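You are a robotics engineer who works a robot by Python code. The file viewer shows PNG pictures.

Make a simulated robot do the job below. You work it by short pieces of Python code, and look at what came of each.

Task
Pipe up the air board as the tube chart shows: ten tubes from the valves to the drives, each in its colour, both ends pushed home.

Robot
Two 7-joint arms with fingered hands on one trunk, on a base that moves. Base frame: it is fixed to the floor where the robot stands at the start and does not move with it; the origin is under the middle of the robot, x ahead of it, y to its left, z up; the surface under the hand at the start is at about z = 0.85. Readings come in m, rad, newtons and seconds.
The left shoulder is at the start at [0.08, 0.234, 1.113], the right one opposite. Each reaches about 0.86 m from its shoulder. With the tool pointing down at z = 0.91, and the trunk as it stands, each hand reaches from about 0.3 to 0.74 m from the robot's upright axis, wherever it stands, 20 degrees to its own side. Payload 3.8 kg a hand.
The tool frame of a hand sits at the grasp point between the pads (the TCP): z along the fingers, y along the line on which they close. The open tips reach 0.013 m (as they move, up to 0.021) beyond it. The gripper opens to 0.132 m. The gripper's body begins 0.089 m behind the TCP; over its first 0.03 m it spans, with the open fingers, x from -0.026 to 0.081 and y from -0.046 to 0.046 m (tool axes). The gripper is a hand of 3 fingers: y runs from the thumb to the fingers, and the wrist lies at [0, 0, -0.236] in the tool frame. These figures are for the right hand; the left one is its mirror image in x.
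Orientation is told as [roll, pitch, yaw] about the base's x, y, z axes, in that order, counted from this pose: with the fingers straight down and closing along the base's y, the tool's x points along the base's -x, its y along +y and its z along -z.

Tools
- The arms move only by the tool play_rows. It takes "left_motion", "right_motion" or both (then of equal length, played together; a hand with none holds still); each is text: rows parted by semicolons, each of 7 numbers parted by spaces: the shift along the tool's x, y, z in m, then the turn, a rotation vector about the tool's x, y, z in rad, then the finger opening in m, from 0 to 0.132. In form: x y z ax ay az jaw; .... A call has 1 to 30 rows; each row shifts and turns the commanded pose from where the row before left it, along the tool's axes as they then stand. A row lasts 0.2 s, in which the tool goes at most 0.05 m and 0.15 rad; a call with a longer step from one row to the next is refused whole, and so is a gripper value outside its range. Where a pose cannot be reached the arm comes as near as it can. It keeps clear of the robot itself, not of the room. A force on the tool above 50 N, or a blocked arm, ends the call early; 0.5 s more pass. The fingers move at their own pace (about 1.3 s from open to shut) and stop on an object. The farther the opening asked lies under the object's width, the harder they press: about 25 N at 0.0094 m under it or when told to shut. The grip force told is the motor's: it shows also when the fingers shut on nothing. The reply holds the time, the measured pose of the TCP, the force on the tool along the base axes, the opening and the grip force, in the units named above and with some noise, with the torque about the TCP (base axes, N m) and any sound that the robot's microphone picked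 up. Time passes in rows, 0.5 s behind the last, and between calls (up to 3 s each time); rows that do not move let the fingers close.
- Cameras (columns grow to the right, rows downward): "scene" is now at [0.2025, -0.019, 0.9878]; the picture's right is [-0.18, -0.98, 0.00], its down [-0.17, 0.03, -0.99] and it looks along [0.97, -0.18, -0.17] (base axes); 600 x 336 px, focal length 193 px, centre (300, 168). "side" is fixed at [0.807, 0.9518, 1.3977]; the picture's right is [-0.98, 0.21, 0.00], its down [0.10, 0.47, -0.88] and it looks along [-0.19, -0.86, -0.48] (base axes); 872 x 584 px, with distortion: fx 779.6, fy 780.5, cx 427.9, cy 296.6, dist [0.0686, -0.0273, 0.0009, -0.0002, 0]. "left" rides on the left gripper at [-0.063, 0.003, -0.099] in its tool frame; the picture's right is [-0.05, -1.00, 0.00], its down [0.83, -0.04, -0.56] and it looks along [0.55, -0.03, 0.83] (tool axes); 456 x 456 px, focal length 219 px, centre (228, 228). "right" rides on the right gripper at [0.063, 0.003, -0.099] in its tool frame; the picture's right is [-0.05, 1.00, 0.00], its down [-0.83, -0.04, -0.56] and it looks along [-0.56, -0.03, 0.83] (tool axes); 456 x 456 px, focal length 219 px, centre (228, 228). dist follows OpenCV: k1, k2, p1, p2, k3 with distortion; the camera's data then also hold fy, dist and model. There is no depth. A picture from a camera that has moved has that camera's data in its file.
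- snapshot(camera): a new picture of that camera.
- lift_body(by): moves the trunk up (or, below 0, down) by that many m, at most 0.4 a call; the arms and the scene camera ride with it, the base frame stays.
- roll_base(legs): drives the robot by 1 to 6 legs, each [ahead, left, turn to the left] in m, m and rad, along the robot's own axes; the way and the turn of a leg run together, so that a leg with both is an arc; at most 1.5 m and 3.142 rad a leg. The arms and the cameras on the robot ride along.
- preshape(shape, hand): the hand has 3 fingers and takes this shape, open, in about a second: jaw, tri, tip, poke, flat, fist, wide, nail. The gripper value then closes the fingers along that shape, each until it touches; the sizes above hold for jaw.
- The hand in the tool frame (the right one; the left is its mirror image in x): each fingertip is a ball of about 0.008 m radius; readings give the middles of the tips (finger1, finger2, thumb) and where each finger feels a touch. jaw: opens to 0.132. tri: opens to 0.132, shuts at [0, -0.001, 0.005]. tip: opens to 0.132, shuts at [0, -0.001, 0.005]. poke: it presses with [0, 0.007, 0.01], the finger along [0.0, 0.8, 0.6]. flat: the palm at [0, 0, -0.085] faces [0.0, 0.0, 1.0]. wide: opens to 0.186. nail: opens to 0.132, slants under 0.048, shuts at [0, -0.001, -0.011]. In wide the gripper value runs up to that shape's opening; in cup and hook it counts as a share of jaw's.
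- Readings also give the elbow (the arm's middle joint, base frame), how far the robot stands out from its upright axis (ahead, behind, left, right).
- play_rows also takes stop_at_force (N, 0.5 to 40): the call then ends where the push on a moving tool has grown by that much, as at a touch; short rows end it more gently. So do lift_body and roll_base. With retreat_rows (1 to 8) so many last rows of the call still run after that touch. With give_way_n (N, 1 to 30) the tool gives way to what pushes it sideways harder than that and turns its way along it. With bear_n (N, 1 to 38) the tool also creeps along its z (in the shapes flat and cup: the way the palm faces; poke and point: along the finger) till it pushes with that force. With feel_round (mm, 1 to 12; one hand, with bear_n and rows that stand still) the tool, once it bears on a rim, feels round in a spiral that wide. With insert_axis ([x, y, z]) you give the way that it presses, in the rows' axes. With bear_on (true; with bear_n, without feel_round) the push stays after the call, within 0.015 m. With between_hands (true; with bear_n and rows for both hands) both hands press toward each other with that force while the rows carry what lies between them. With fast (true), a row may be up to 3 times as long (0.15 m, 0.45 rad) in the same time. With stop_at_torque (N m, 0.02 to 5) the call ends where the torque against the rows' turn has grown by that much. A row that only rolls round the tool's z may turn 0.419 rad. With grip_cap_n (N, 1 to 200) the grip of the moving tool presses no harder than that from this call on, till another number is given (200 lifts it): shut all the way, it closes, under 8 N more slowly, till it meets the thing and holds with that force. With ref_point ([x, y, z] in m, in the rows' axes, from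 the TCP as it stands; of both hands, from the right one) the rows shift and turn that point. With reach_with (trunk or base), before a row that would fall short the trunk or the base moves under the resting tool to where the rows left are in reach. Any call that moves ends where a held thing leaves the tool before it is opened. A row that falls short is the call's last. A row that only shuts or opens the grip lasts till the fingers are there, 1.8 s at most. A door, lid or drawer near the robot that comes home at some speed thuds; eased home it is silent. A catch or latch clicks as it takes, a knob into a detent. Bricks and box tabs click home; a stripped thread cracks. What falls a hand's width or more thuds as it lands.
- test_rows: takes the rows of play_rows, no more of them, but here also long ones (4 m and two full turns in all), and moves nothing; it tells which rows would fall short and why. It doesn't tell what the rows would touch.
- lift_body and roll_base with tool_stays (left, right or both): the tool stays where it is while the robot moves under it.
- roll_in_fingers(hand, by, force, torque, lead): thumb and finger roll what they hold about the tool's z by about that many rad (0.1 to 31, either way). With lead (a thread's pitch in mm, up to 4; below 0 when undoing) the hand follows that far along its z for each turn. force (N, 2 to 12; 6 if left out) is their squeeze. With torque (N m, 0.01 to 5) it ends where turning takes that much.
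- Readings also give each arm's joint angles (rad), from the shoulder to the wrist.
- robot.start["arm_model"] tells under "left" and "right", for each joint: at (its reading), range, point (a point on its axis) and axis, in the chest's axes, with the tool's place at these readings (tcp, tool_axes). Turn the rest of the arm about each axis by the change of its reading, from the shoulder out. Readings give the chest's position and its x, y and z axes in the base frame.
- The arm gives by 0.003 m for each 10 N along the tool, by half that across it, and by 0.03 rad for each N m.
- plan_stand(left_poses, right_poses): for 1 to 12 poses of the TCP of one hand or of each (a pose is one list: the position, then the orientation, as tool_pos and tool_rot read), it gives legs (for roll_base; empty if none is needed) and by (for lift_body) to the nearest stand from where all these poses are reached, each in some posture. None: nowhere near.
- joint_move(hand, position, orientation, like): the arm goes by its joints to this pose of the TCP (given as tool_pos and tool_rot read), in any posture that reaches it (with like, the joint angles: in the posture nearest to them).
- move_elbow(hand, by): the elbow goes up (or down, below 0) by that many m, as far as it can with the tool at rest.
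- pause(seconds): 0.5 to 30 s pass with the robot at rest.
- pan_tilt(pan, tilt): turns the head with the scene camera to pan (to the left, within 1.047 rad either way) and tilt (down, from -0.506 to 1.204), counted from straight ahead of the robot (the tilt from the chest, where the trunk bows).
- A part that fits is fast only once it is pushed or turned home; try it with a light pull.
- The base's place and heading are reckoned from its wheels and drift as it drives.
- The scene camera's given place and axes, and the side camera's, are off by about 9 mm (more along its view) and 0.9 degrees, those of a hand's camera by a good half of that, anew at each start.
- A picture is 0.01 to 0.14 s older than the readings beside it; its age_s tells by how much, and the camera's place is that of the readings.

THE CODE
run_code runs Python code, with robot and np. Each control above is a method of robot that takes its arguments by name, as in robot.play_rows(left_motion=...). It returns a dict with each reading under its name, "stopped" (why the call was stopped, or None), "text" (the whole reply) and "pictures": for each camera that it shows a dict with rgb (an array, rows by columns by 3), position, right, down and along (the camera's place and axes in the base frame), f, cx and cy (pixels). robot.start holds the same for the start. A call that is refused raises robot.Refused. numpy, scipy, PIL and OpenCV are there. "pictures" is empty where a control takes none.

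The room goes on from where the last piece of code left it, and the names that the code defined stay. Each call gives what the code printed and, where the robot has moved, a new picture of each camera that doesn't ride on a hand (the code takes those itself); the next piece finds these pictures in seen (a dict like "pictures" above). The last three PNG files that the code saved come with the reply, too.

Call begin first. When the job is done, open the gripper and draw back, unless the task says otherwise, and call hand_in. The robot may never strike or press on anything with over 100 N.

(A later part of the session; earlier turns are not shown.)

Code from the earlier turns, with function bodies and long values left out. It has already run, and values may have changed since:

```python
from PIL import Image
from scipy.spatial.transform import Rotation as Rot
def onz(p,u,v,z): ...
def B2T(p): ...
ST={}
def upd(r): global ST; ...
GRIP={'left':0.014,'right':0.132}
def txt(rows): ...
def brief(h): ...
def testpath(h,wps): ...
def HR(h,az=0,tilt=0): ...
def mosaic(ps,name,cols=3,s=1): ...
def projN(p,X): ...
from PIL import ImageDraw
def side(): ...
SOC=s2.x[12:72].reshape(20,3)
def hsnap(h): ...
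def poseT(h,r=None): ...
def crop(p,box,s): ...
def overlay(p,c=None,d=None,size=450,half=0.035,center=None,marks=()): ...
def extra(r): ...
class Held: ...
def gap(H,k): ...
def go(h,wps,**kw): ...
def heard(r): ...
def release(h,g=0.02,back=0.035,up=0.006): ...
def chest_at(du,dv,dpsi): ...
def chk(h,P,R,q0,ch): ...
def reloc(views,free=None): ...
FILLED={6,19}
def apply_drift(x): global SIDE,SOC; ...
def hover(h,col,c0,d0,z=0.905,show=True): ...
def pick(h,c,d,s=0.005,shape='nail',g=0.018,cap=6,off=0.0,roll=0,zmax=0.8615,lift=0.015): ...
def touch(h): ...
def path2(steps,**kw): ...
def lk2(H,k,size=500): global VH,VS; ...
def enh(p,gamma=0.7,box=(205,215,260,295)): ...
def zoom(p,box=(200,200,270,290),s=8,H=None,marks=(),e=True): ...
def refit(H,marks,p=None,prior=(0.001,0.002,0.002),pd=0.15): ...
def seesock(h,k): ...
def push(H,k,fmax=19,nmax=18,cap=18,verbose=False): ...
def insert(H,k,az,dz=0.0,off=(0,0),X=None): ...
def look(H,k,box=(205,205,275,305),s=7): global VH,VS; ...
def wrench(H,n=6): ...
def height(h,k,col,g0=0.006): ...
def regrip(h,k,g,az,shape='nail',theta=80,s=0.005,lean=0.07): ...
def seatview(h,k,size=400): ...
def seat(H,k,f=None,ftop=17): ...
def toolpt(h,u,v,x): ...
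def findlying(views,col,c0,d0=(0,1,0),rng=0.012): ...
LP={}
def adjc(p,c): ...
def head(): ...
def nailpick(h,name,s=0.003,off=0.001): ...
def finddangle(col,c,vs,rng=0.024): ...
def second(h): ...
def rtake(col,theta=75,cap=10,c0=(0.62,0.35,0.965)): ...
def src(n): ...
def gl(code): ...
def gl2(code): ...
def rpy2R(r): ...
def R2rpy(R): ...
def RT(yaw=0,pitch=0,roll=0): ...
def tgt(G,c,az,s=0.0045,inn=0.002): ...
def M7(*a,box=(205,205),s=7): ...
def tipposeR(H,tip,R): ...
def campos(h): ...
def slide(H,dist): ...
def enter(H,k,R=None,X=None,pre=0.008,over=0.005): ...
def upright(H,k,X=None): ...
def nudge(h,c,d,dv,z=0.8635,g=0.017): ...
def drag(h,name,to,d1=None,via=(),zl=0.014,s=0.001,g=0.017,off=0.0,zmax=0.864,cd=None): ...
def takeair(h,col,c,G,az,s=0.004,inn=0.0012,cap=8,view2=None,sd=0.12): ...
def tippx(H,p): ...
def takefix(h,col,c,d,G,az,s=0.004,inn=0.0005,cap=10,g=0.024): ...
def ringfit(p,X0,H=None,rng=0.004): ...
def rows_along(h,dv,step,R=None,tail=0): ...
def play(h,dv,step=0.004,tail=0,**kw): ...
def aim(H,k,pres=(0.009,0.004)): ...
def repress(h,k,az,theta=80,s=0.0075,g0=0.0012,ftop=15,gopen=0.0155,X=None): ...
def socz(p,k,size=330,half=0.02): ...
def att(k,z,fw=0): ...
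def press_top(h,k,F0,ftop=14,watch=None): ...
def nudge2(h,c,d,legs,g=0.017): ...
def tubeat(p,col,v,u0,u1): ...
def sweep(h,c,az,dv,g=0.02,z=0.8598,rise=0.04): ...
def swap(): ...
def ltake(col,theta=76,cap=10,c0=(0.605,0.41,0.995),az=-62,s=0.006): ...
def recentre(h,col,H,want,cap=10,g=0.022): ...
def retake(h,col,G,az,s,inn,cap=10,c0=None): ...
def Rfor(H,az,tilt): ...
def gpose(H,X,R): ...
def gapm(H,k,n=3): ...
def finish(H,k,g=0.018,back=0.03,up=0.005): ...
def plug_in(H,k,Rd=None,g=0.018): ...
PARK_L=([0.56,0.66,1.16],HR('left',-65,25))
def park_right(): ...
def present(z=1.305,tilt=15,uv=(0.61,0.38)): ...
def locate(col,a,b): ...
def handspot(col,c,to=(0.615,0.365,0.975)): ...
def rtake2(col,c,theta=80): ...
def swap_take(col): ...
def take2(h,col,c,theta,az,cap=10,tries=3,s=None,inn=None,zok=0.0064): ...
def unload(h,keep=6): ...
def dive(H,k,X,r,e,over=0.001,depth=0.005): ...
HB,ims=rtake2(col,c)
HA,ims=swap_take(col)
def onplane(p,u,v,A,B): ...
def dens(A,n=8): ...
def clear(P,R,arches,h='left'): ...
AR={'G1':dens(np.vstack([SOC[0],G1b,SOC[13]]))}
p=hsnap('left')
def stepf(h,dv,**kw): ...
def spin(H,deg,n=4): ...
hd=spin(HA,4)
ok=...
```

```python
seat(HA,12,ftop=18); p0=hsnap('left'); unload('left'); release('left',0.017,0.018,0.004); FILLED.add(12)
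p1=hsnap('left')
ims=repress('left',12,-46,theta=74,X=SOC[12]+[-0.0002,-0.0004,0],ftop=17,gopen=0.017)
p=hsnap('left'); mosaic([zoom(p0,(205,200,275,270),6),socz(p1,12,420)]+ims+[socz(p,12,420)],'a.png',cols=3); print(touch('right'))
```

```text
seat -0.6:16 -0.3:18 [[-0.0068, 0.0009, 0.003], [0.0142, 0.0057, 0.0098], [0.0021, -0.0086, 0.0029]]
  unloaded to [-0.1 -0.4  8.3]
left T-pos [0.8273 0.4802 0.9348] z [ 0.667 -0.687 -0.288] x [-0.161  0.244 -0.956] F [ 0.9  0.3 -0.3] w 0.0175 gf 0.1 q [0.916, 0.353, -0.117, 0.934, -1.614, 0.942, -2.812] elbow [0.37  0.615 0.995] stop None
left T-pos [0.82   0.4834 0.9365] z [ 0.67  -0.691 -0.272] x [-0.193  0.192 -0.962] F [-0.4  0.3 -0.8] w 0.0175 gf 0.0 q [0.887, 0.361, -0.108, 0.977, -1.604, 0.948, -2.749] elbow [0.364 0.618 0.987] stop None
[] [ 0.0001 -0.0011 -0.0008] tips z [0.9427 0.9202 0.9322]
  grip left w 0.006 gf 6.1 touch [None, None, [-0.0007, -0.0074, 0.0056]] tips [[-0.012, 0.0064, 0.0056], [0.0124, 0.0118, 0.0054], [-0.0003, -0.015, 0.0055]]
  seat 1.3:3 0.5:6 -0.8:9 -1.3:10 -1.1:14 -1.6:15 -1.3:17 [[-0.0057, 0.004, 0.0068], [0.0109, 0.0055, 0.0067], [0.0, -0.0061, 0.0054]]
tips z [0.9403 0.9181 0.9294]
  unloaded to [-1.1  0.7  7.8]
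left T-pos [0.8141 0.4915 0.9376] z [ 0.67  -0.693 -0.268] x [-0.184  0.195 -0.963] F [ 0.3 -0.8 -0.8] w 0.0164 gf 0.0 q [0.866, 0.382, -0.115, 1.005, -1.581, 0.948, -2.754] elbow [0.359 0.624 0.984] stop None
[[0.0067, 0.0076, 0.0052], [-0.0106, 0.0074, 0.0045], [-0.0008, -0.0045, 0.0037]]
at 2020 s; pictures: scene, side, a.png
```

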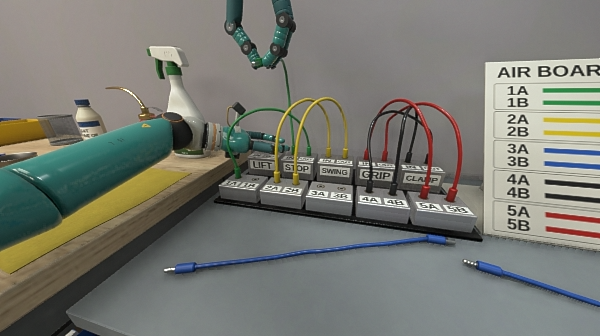

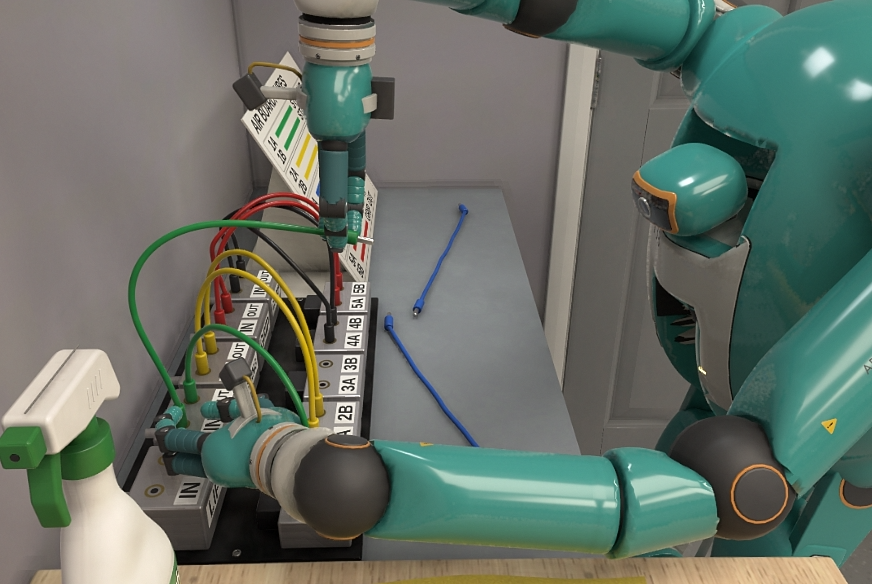

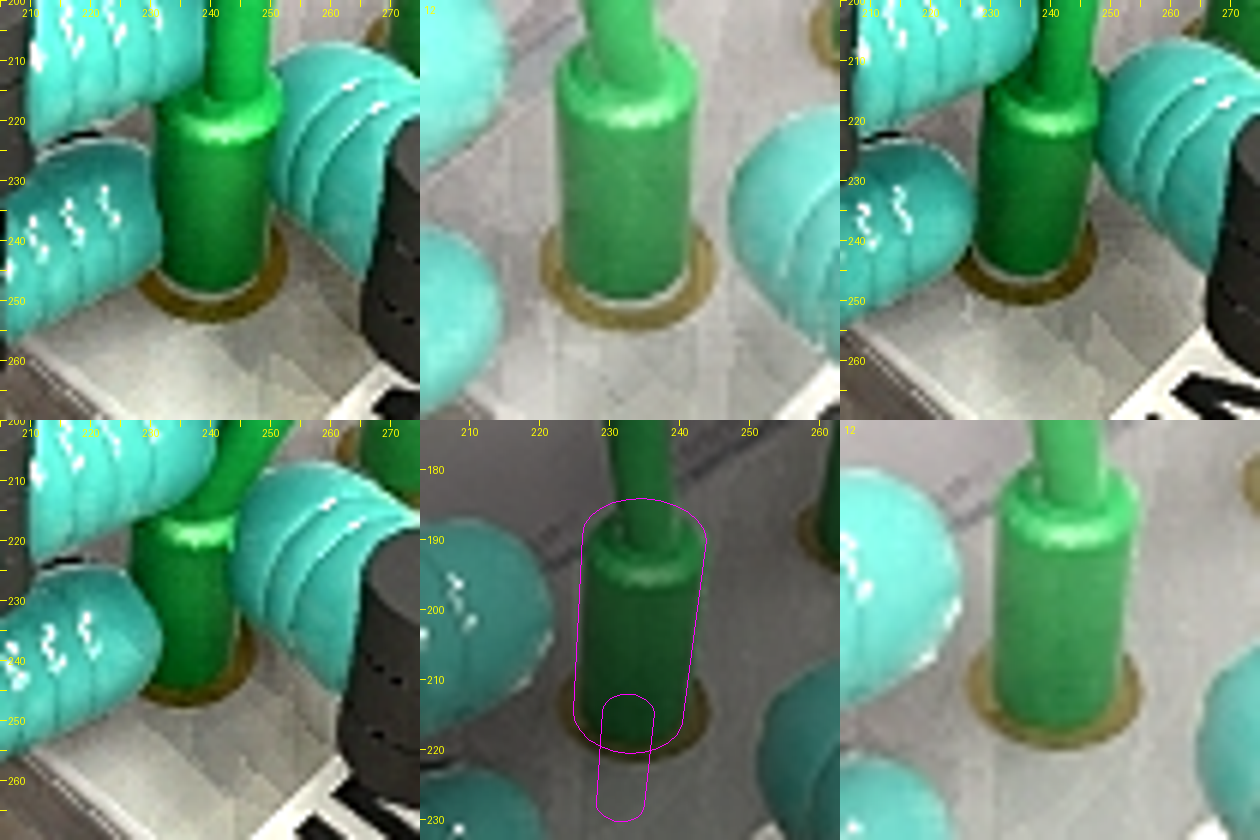

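```python
r=upd(robot.move_elbow(hand='left',by=0.03)); print(brief('left'))
mosaic([crop(head(),(190,80,330,200),5),crop(side(),(150,300,370,490),3),hsnap('right')['rgb']],'a.png',cols=2)
```

```text
left T-pos [0.8139 0.4924 0.9375] z [ 0.669 -0.689 -0.279] x [-0.194  0.201 -0.96 ] F [ 0.4 -0.8  0.2] w 0.0167 gf 0.0 q [0.908, 0.538, -0.426, 1.011, -1.281, 0.782, -2.766] elbow [0.357 0.661 1.01 ] stop None
at 2021 s; pictures: scene, side, a.png
```

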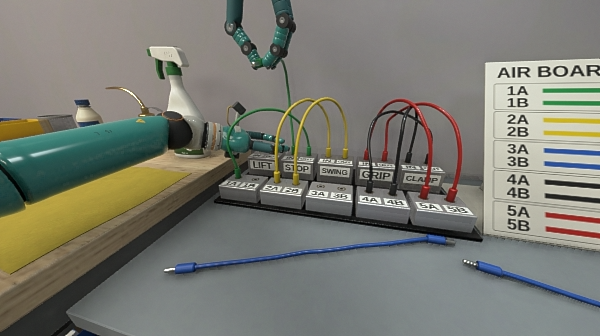

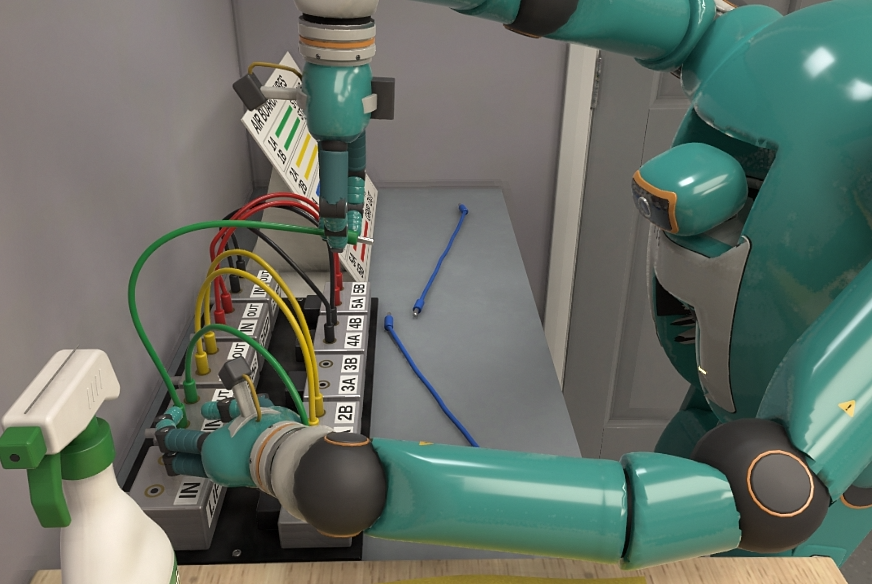

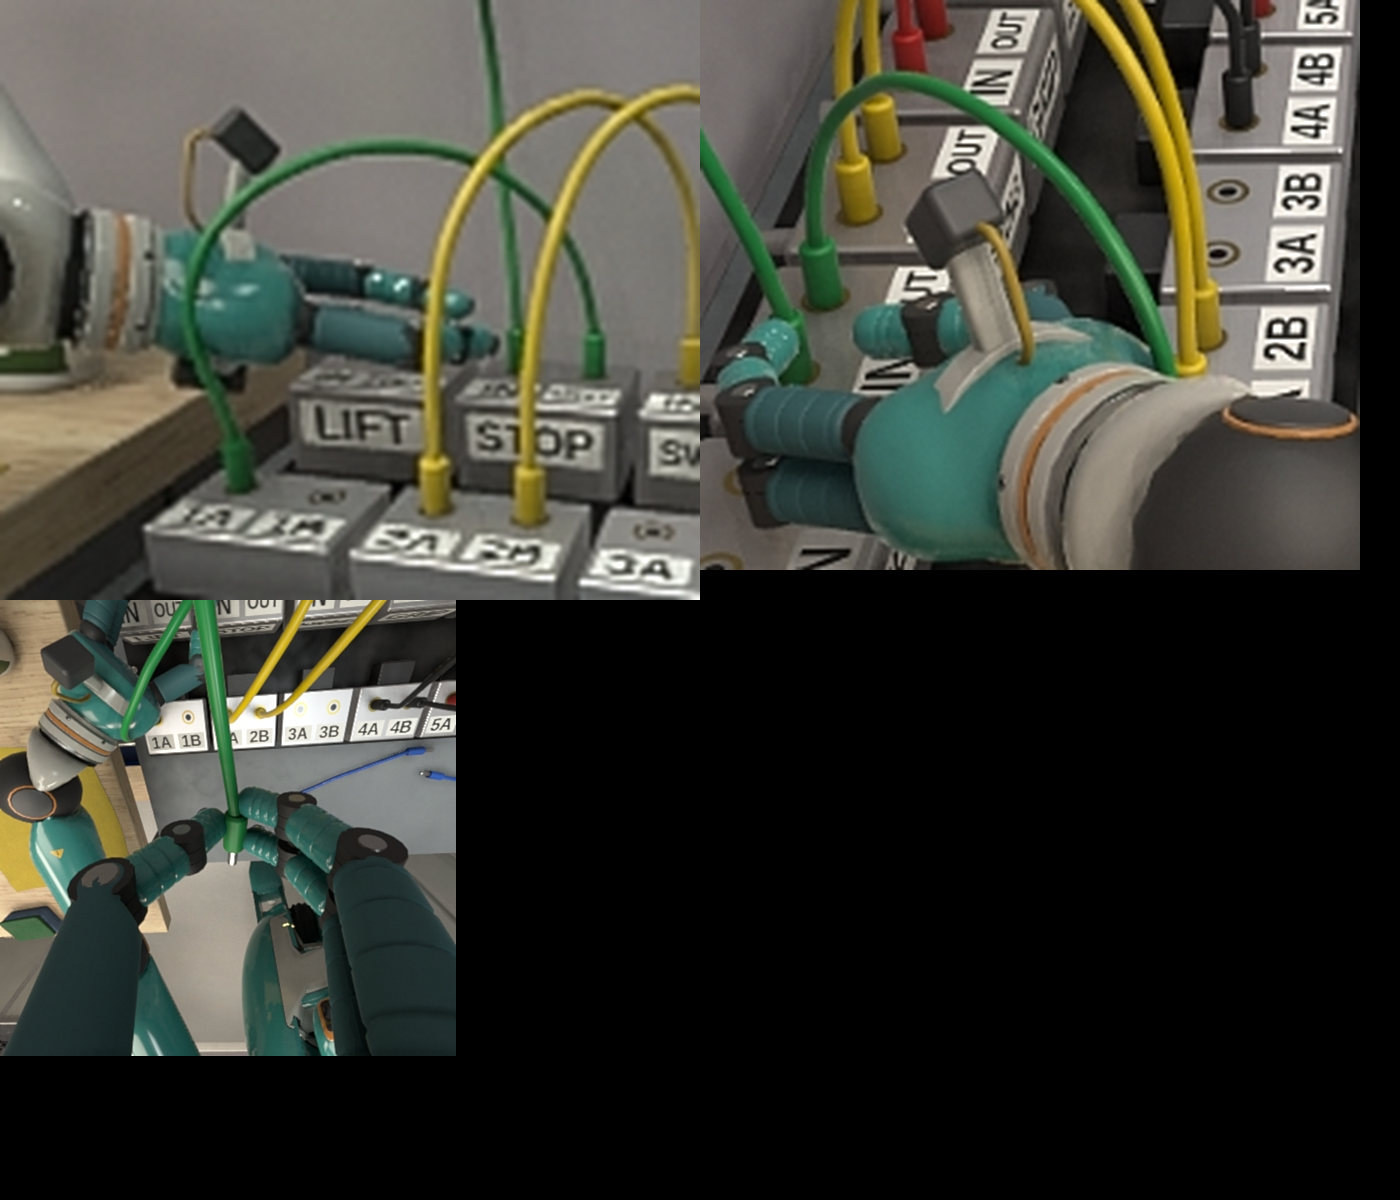

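```python
P,R=poseT('left'); l=np.array([0.72,0.69,0])
wps=[(P+l*0.032+[0,0,0.012],R),(P+l*0.032+[0,0,0.06],HR('left',-49,73)),((0.83,0.525,1.08),HR('left',-49,68)),((0.73,0.585,1.10),HR('left',-52,62)),((0.64,0.64,1.13),HR('left',-58,45)),((0.54,0.72,1.20),PARK_L[1])]
for P_,R_ in wps: print(clear(np.array(P_),R_,AR))
r=go('left',wps,step=0.015,astep=0.07)
print(touch('right')); VH=hsnap('right'); c,d=HB.world(); s_=side()
mosaic([zoom(VH,(205,195,275,285),6,H=HB),overlay(s_,c,d,420,0.035)]+[socz(s_,k) for k in (0,12,13)],'a.png',cols=3)
```

```text
{'G1': (15, 9), 'bot': 48, 'wall': 50, 'bench': 31}
{'G1': (20, 7), 'bot': 36, 'wall': 48, 'bench': 57}
{'G1': (43, 5), 'bot': 40, 'wall': 54, 'bench': 150}
{'G1': (88, 5), 'bot': 61, 'wall': 152, 'bench': 166}
{'G1': (179, 3), 'bot': 92, 'wall': 233, 'bench': 202}
{'G1': (312, 3), 'bot': 165, 'wall': 322, 'bench': 279}
left T-pos [0.539  0.7204 1.1981] z [ 0.178 -0.385 -0.906] x [-0.378  0.823 -0.424] F [-0.1  0.3 -0.5] w 0.0164 gf 0.1 q [1.354, 1.44, -0.59, 1.354, -1.148, 1.885, -2.461] elbow [0.246 0.801 1.255] stop None
[[0.0081, 0.0069, 0.0054], [-0.0109, 0.0068, 0.0049], [-0.002, -0.0036, 0.0037]]
at 2030 s; pictures: scene, side, a.png
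```

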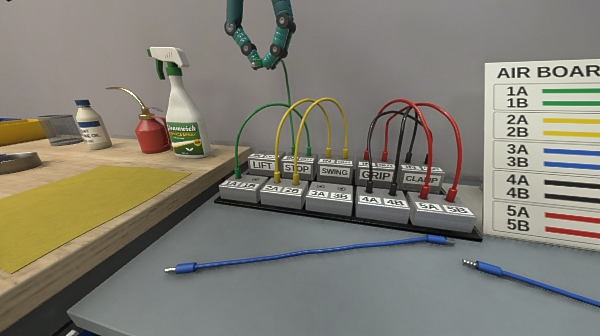

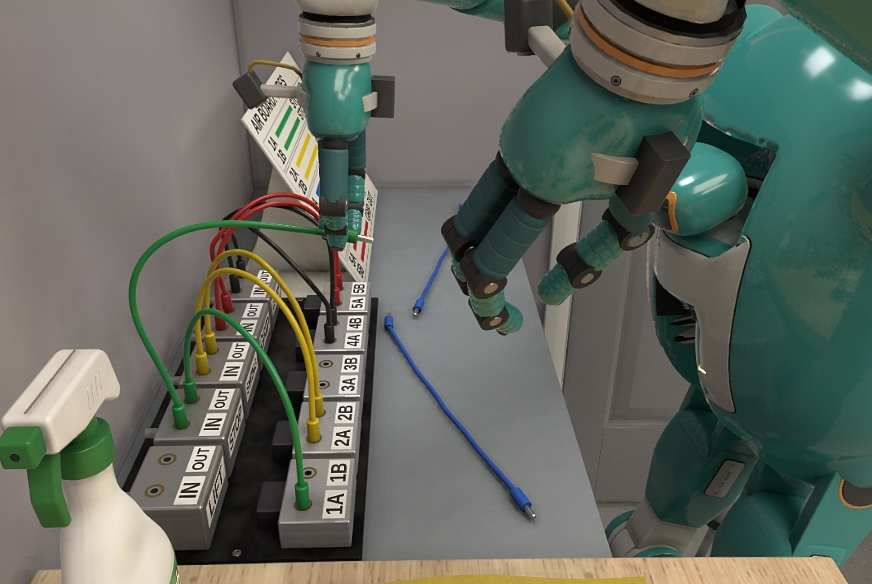

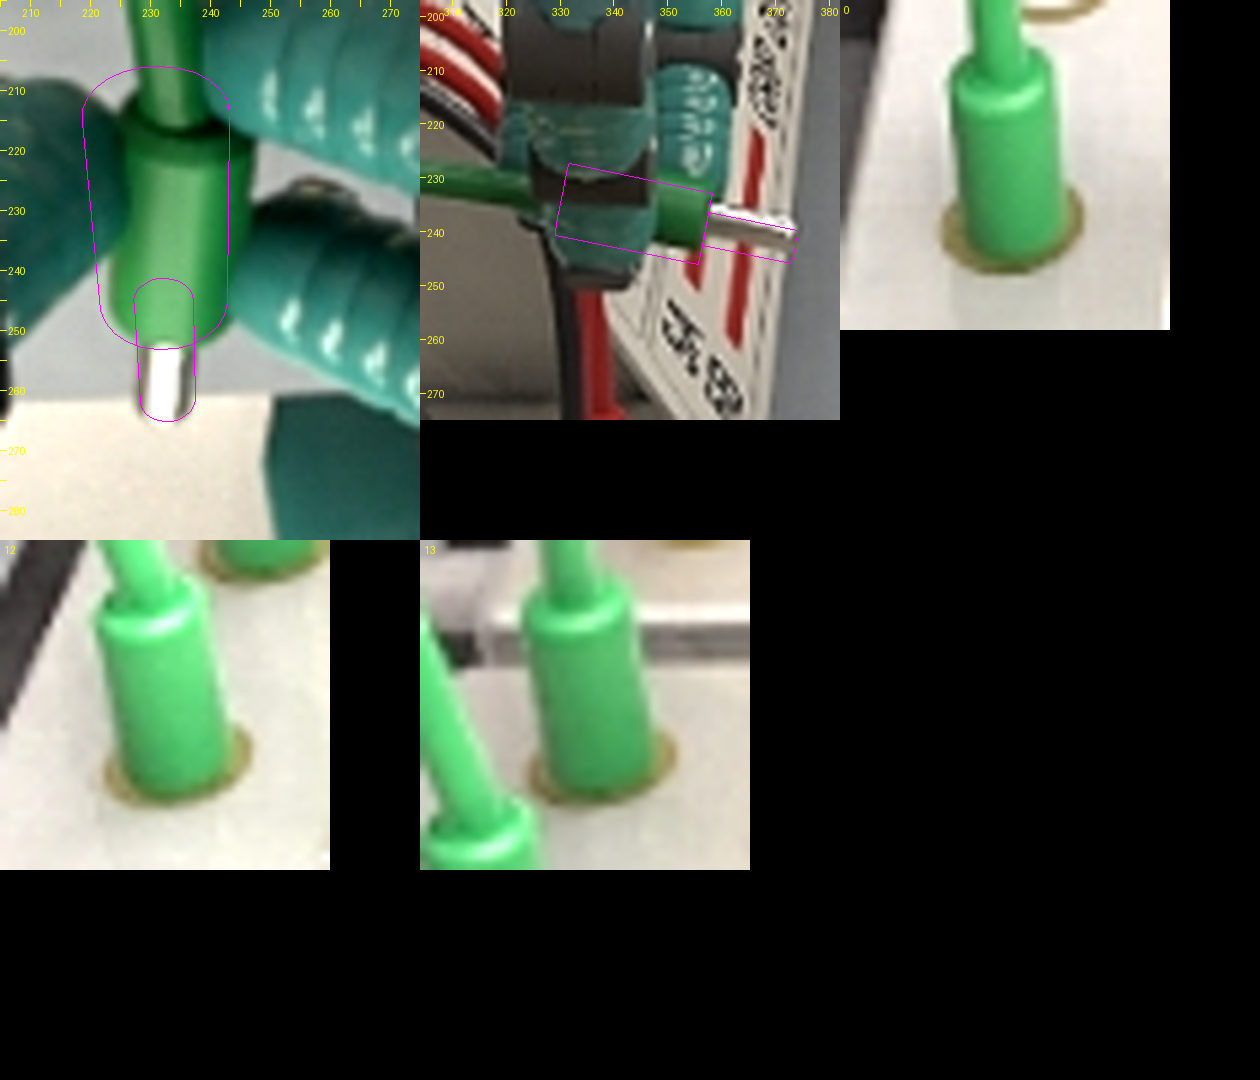

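```python
refit(HB,M7(('s',122,130),('s',256,135),('s',112,295),('s',232,320),('s',170,346),('p',138,385),('p',193,385),('p',165,422),box=(205,195),s=6))
k=1; az=4; a=np.array([np.cos(np.radians(az)),np.sin(np.radians(az)),0]); Rd=Rfor(HB,az,80); print(Rd@HB.d)
wps=[((0.66,0.49,1.07),HR('right',-3,25)),((0.66,0.51,0.995),Rfor(HB,0,56)),tipposeR(HB,SOC[k]-a*0.007+[0,0,0.016],Rd)]
print(testpath('right',wps+[tipposeR(HB,SOC[k]-a*0.004+[0,0,-0.018],Rd)])[:300])
r=go('right',wps,step=0.012,astep=0.06); upd(robot.pause(seconds=0.6)); look(HB,k)
```

```text
held c [-0.0043  0.002   0.0065] d [-0.987  -0.0865  0.1354] res [ 0.6  1.  -0.6  0.3 -0.6 -1.4 -1.4 -0.5 -0.   0.4  0.  -0.3 -0.1]
[-0.0386 -0.0027 -0.9993]
every row is in reach
right fingertips at the last pose, as now bent (base frame): [[0.794, 0.354, 0.918], [0.789, 0.35, 0.895], [0.794, 0.375, 0.904]]
right T-pos [0.6944 0.5166 0.9403] z [ 0.983  0.065 -0.172] x [0.165 0.099 0.981] F [-1.   0.4 -0.1] w 0.005 gf 10.1 q [1.841, -0.211, -2.108, 1.073, -2.517, 1.464, 0.654] elbow [0.453 0.274 1.172] stop None
[[0.0075, 0.0074, 0.0055], [-0.0118, 0.0064, 0.0048], [-0.0001, -0.0037, 0.0034]]
at 2036 s; pictures: scene, side, a.png
```

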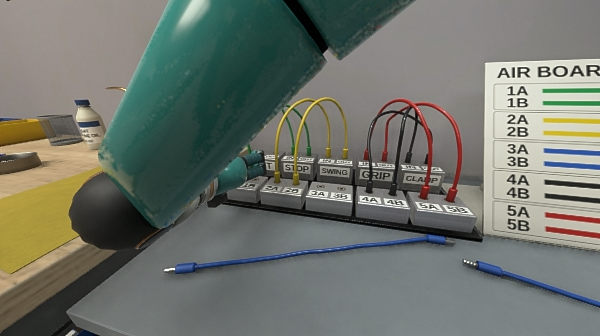

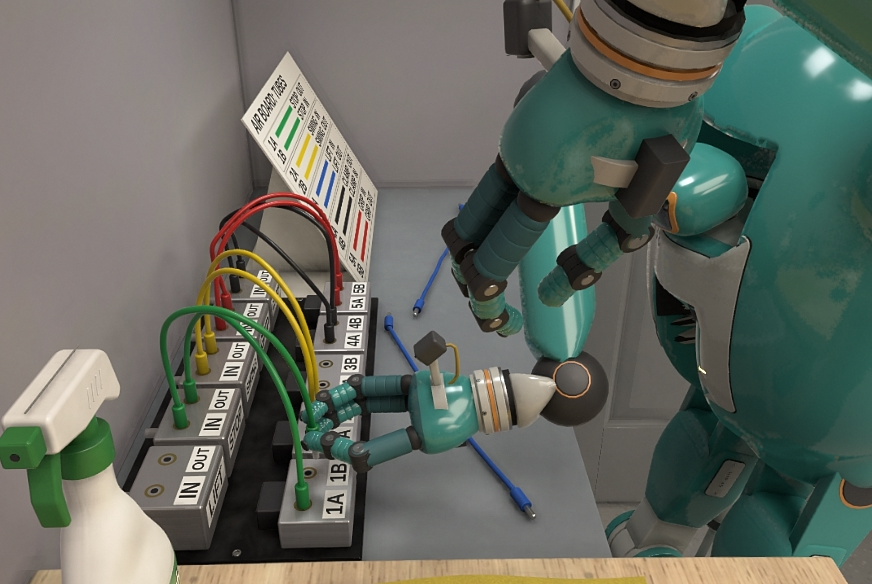

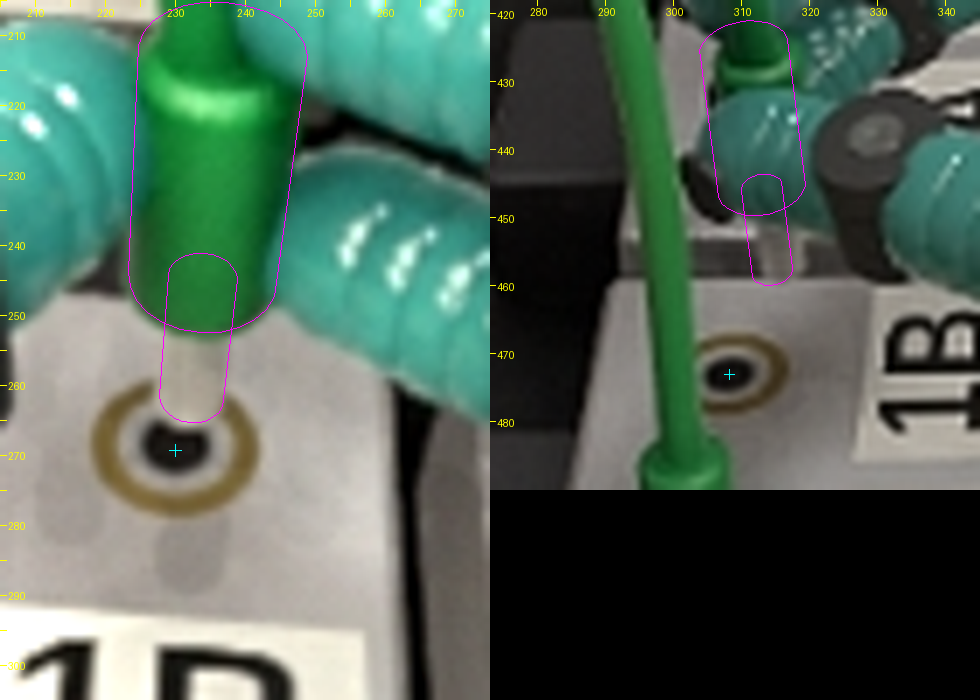

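```python
ok,ims=plug_in(HB,1,g=0.016); print(ok,FILLED,brief('right')); mosaic(ims+[socz(hsnap('right'),1,420)],'a.png',cols=4)
```

```text
ring 0.28 off [0.0006 0.0002] along 0.0192 across [-0.0038  0.0014 -0.003 ]
  ring 0.31 off [0.0002 0.0002] along 0.0058 across [-0.0004 -0.0005 -0.0003]
  ring 0.32 off [ 0.0006 -0.0002] along 0.0029 across [ 0.0004 -0.      0.0003]
  dive: touched False gap 0.0114 [-0.4 -0.9 -0.6]
   ['heard: snap']
  push (gap mm:N) 9.8:4 7.6:3 5.5:6 4.8:8 2.7:11 0.1:10 [-1.3 -1.3 10.3] [[0.0065, 0.0072, 0.0046], [-0.0116, 0.0079, 0.005], [0.0004, -0.0042, 0.0039]]
  seat 0.2:12 -0.1:14 [[0.0062, 0.0064, 0.0043], [-0.013, 0.0096, 0.0068], [-0.0015, -0.0034, 0.0039]]
  tips z [0.9194 0.8957 0.9067]
  unloaded to [-0.8 -1.3  7.4]
right T-pos [0.6738 0.5147 0.9137] z [ 0.983  0.065 -0.172] x [0.165 0.102 0.981] F [-0.5  0.6  0.4] w 0.0179 gf 0.1 q [1.787, -0.258, -2.136, 1.063, -2.532, 1.504, 0.689] elbow [0.445 0.278 1.156] stop None
True {0, 1, 2, 3, 6, 7, 8, 9, 12, 13, 14, 15, 16, 17, 18, 19} right T-pos [0.6738 0.5147 0.9137] z [ 0.983  0.065 -0.172] x [0.165 0.102 0.981] F [-0.5  0.6  0.4] w 0.0179 gf 0.1 q [1.787, -0.258, -2.136, 1.063, -2.532, 1.504, 0.689] elbow [0.445 0.278 1.156] stop None
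at 2058 s; pictures: scene, side, a.png
```

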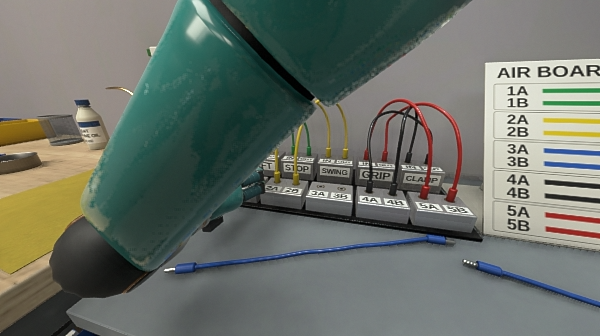

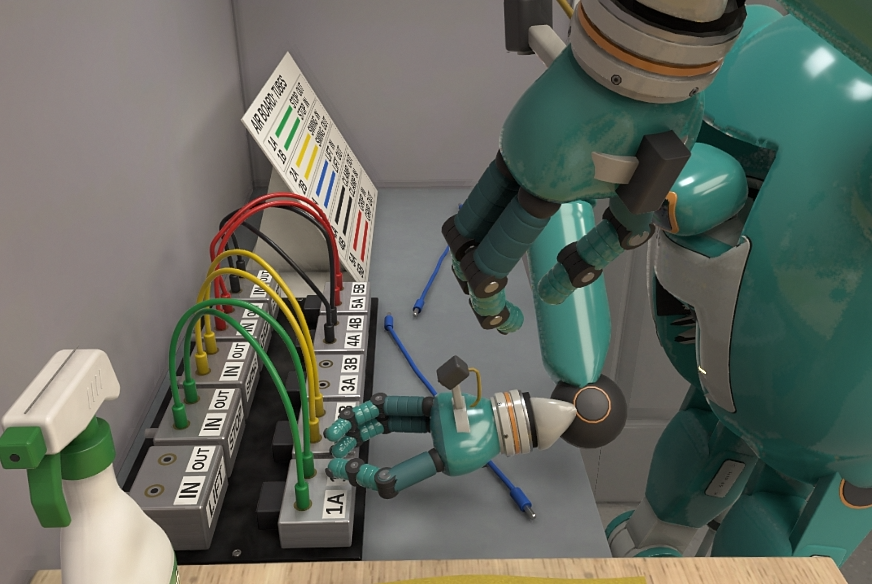

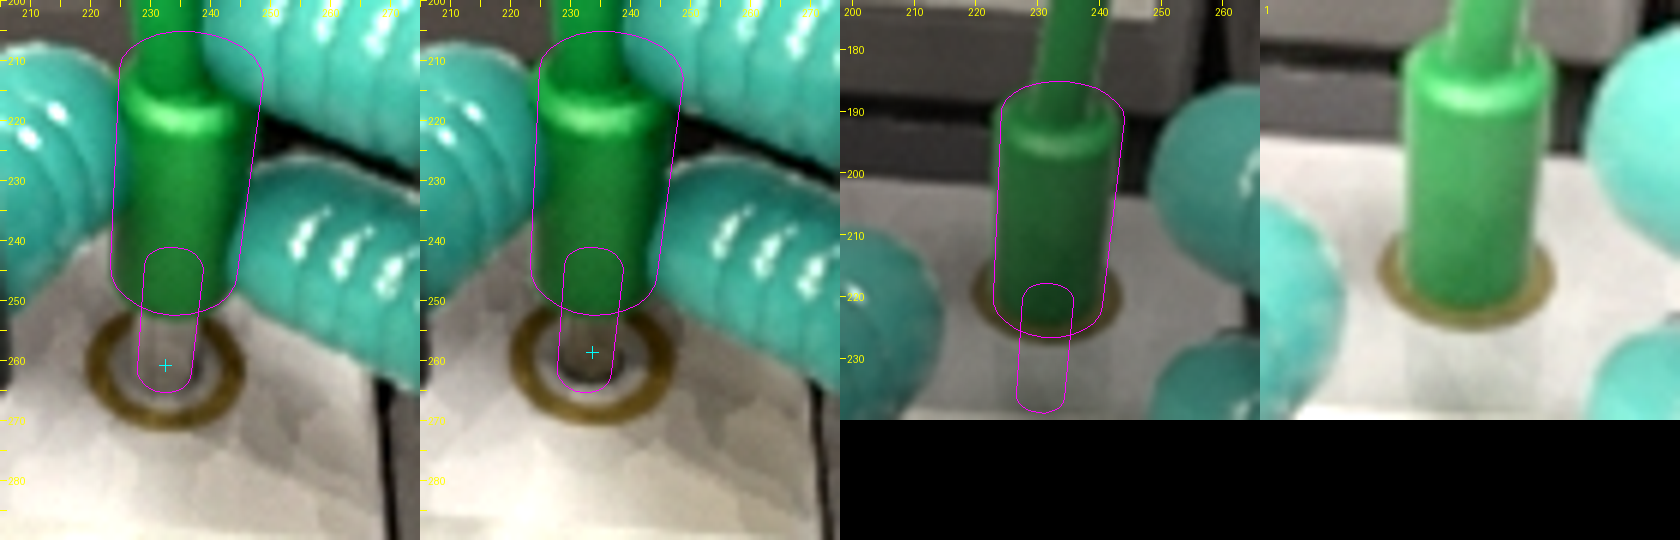

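```python
ims=repress('right',1,4,theta=80,X=SOC[1]+[0.0005,0.0,0],ftop=16,gopen=0.016,g0=0.0005)
p=hsnap('right'); 
r=go('right',[((0.64,0.51,0.95),HR('right',4,68)),((0.61,0.46,0.99),HR('right',0,60))],step=0.015)
park_right(); s_=side()
mosaic(ims+[socz(p,1,420),socz(s_,1,420),socz(s_,0,420)],'a.png',cols=3)
```

```text
right T-pos [0.6817 0.5141 0.9141] z [ 0.982  0.074 -0.174] x [0.173 0.014 0.985] F [ 0.5 -0.5  0.1] w 0.0181 gf 0.1 q [1.777, -0.239, -2.126, 1.058, -2.56, 1.485, 0.764] elbow [0.45  0.272 1.154] stop None
[] [0.0001 0.0009 0.0007] tips z [0.9205 0.8977 0.9094]
  grip right w 0.0077 gf 6.4 touch [None, [-0.0122, 0.0042, 0.0049], [0.0, -0.0088, 0.0038]] tips [[0.0125, 0.0051, 0.0058], [-0.0113, 0.0099, 0.0055], [-0.0006, -0.0163, 0.004]]
  seat 0.4:3 0.9:7 0.1:12 -0.0:16 [[0.0052, 0.0029, 0.0052], [-0.0124, 0.0045, 0.0038], [0.0002, -0.0076, 0.0046]]
tips z [0.921  0.8973 0.9091]
  unloaded to [0.  0.3 6.8]
right T-pos [0.67   0.5112 0.9148] z [ 0.983  0.065 -0.172] x [0.172 0.013 0.985] F [ 0.2  0.  -0.6] w 0.0152 gf 0.1 q [1.787, -0.241, -2.115, 1.098, -2.552, 1.527, 0.778] elbow [0.448 0.274 1.157] stop None
right T-pos [0.6105 0.4588 0.9914] z [ 0.866  0.005 -0.5  ] x [ 0.5   -0.003  0.866] F [-0.1 -0.4 -0.6] w 0.0152 gf 0.0 q [2.007, 0.094, -1.775, 1.646, -2.234, 1.628, 0.723] elbow [0.496 0.218 1.263] stop None
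right T-pos [ 0.5606 -0.1097  1.1806] z [ 0.408  0.108 -0.907] x [0.877 0.228 0.422] F [-0.7  0.5  1.1] w 0.0152 gf 0.0 q [1.941, 2.215, -1.34, 2.166, -1.222, 1.492, -1.215] elbow [ 0.226 -0.276  1.285] stop None
at 2082 s; pictures: scene, side, a.png
```

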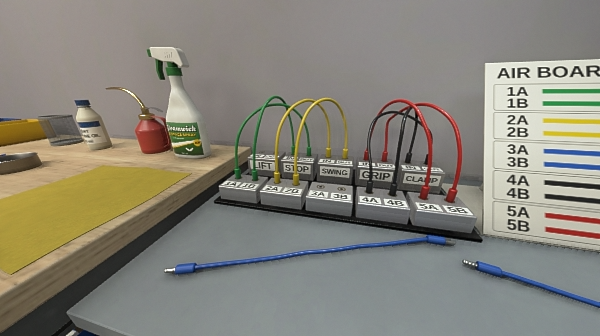

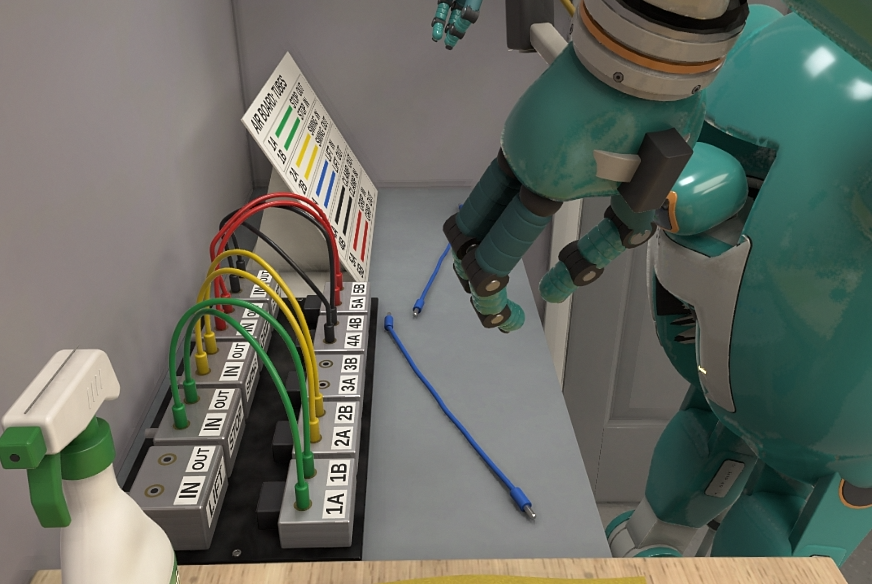

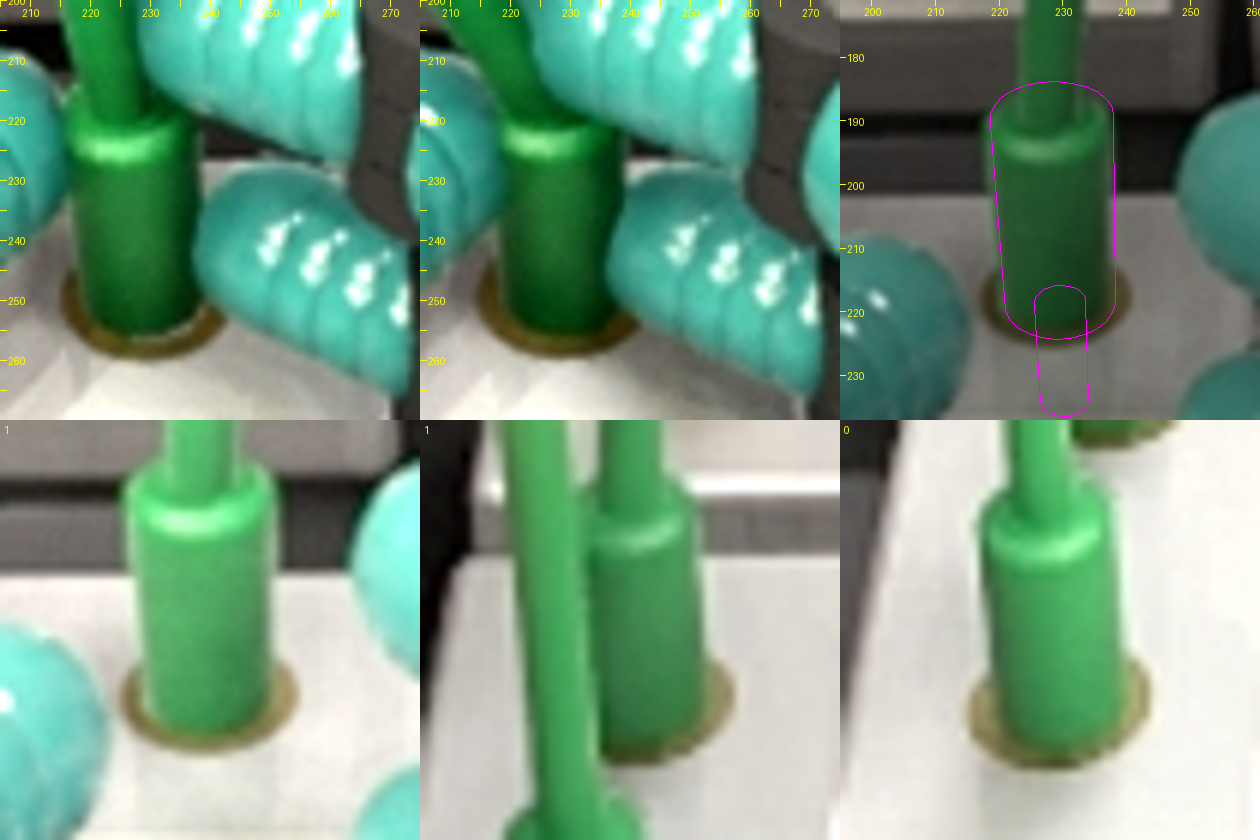

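```python
p=hsnap('left'); PB=p
s_=side()
A=onz(s_,418,305,0.856);B=onz(s_,463,208,0.856);C=onz(s_,389,322,0.856);D=onz(s_,520,497,0.856); print(A,B,np.linalg.norm(A-B),C,D,np.linalg.norm(C-D))
im=Image.fromarray(p['rgb']).resize((912,912),Image.LANCZOS); dr=ImageDraw.Draw(im)
for u in np.arange(0.3,0.91,0.1):
    for v_ in np.arange(0.6,1.01,0.1):
        X=np.array([u,v_,0.92])
        if (X-p['position'])@p['along']>0.05:
            x,y=projN(p,X)[0]*2; dr.ellipse([x-2,y-2,x+2,y+2],fill='red'); dr.text((x+3,y),'%.1f,%.1f'%(u,v_),fill='red')
im.save('a.png')
```

```text
[0.6045 0.1233 0.856 ] [ 0.5251 -0.2422  0.856 ] 0.37404168579768193 [0.6439 0.1713 0.856 ] [0.5002 0.5103 0.856 ] 0.3681696438734364
at 2082 s; pictures: a.png
```

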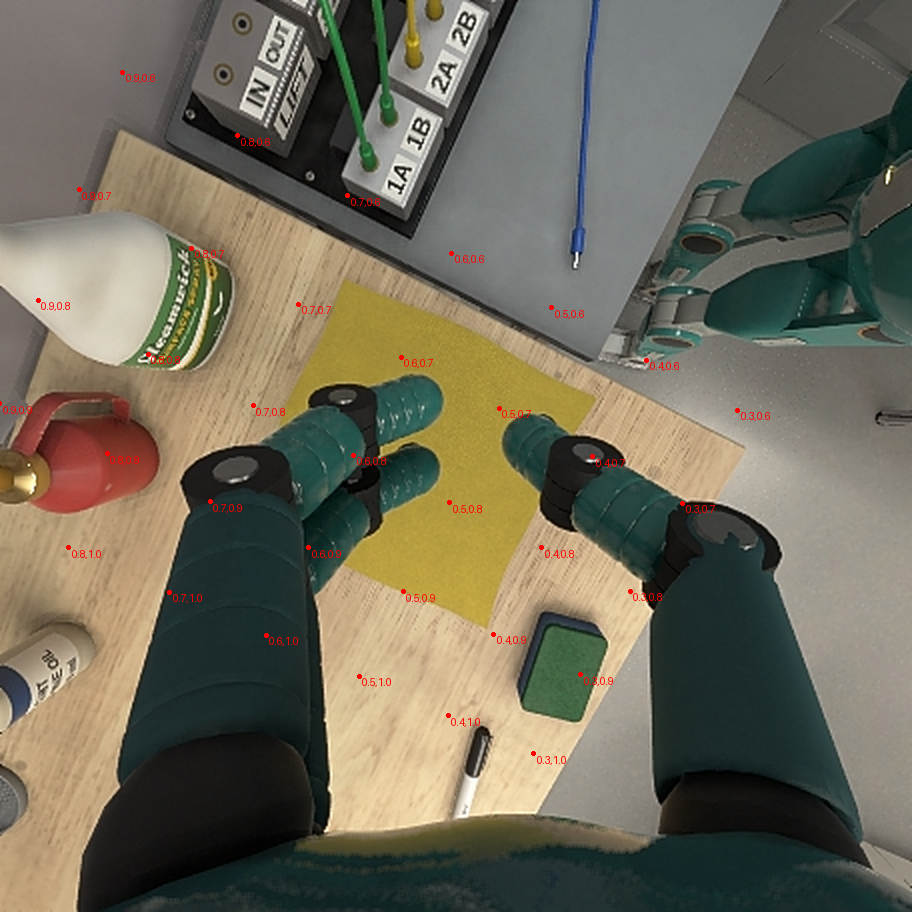

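```python
LP['blue1']=('blue',np.array([0.5002,0.5103,0.856]),np.array([-0.4,0.917,0]))
r=go('left',[PARK_L,((0.53,0.52,1.05),HR('left',-70,5))])
print(testpath('left',[((0.505,0.50,0.9),HR('left',-66,0)),((0.505,0.505,0.84),HR('left',-66,0))])[:200])
ok,ims=nailpick('left','blue1'); print(ok); mosaic(ims,'a.png')
```

```text
left T-pos [0.5294 0.5197 1.0483] z [ 0.033 -0.081 -0.996] x [-0.339  0.937 -0.087] F [ 0.6 -0.2 -0.3] w 0.0164 gf 0.1 q [1.363, 1.101, -0.841, 1.969, -1.442, 1.754, -1.82] elbow [0.338 0.756 1.202] stop None
every row is in reach
left fingertips at the last pose, as now bent (base frame): [[0.617, 0.384, 0.833], [0.612, 0.408, 0.833], [0.582, 0.389, 0.835]]
  grip left w 0.0255 gf 0.0 touch None tips [[-0.0122, 0.0191, -0.0113], [0.0111, 0.0213, -0.011], [0.0001, -0.0215, -0.0117]]
left T-pos [0.5066 0.4994 0.8921] z [-0.001 -0.003 -1.   ] x [-0.404  0.915 -0.003] F [ 1.5 -0.7  0.5] w 0.0255 gf 0.1 q [1.164, 0.986, -1.07, 2.054, -1.772, 1.592, -1.651] elbow [0.343 0.747 1.128] stop None
plug [0.5001 0.5143 0.856 ] [-0.3917  0.9201  0.    ] [0.53]
  above: err [-0.0009 -0.0002]
  down True tips z [0.8582 0.8586 0.8594] [None, None, [-0.0007, -0.0176, -0.0034]]
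  shut 0.0074 6.1 [[-0.0078, 0.0074, -0.0085], [0.0104, 0.006, -0.009], [0.0005, -0.0071, -0.0096]] [0.8582 0.8575 0.8586]
  lifted 0.007 5.9 [[-0.0078, 0.0057, -0.0101], [0.011, 0.0045, -0.0112], [0.001, -0.0057, -0.0093]]
  grip left w 0.0064 gf 14.3 touch [[-0.0085, 0.005, -0.0115], [0.0106, 0.005, -0.0116], [0.0011, -0.0054, -0.0113]] tips [[-0.0122, 0.01, -0.0112], [0.0115, 0.0095, -0.0114], [-0.0004, -0.0126, -0.0132]]
True
at 2101 s; pictures: scene, side, a.png
```

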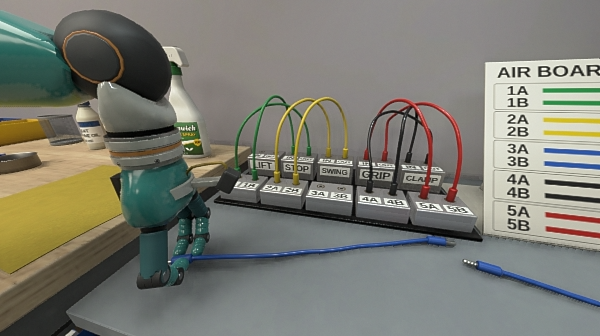

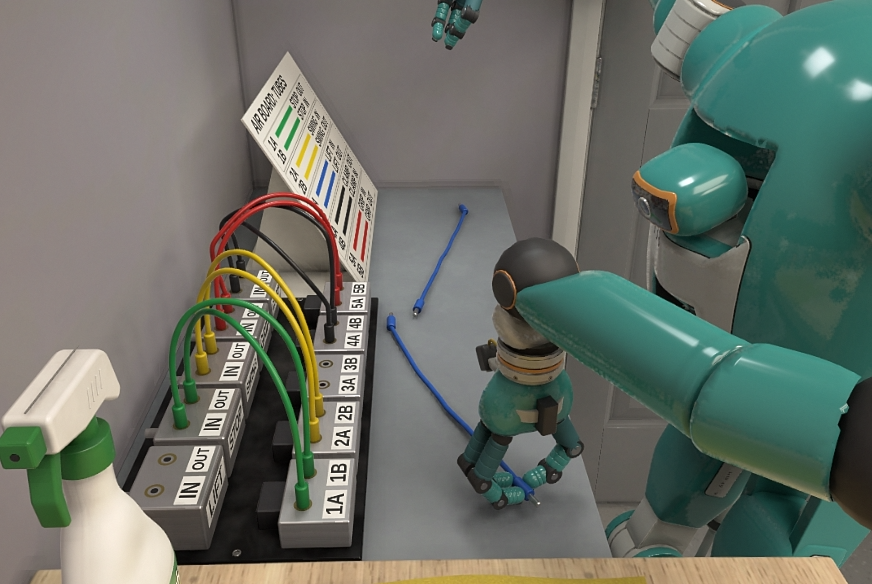

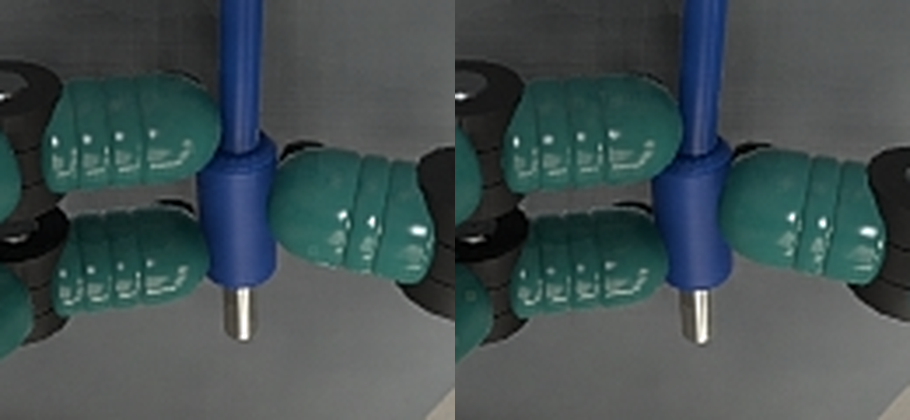

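```python
P,R=poseT('left')
for wp in [(P+[0,0,0.09],R),((0.53,0.51,1.07),HR('left',-76,0)),((0.56,0.50,1.19),HR('left',-80,8)),((0.585,0.50,1.30),HR('left',-80,15))]:
    r=go('left',[wp],step=0.018)
    if r is None or r['stopped']: break
print(touch('left')); upd(robot.pause(seconds=4))
col='blue'; P,R=poseT('left'); c,scs=finddangle(col,P-np.array([-0.0246,0.1327,0.32]),[side(),head()],rng=0.036)
mosaic([overlay(p,c,np.array([0,0,-1.]),400,0.06) for p in (side(),head())],'a.png')
```

```text
left T-pos [0.5011 0.5116 0.9505] z [-0.001 -0.003 -1.   ] x [-0.387  0.922 -0.002] F [-0.2  0.5  0. ] w 0.0064 gf 13.7 q [1.241, 1.065, -0.991, 2.1, -1.632, 1.662, -1.67] elbow [0.334 0.76  1.165] stop None
left T-pos [0.5298 0.51   1.0713] z [-0.003  0.004 -1.   ] x [-0.249  0.968  0.005] F [-0.3 -0.1 -0.7] w 0.006 gf 14.3 q [1.569, 1.089, -1.014, 1.93, -1.363, 1.77, -1.873] elbow [0.352 0.742 1.241] stop None
left T-pos [0.5624 0.5013 1.1916] z [ 0.027 -0.139 -0.99 ] x [-0.165  0.976 -0.141] F [-0.5  0.2  0.4] w 0.006 gf 14.2 q [1.82, 1.082, -1.031, 1.627, -1.157, 1.82, -2.103] elbow [0.354 0.722 1.309] stop None
left T-pos [0.5824 0.4989 1.2984] z [ 0.042 -0.254 -0.966] x [-0.171  0.951 -0.258] F [ 0.3  1.1 -1.1] w 0.0059 gf 14.1 q [2.103, 1.028, -1.211, 1.237, -0.976, 1.881, -2.279] elbow [0.346 0.681 1.375] stop None
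[[-0.0085, 0.0057, -0.01], [0.0113, 0.0055, -0.0106], [0.0008, -0.0066, -0.0112]]
dangling [0.6098 0.3661 1.0021] [0.47, 0.57]
at 2112 s; pictures: scene, side, a.png
```

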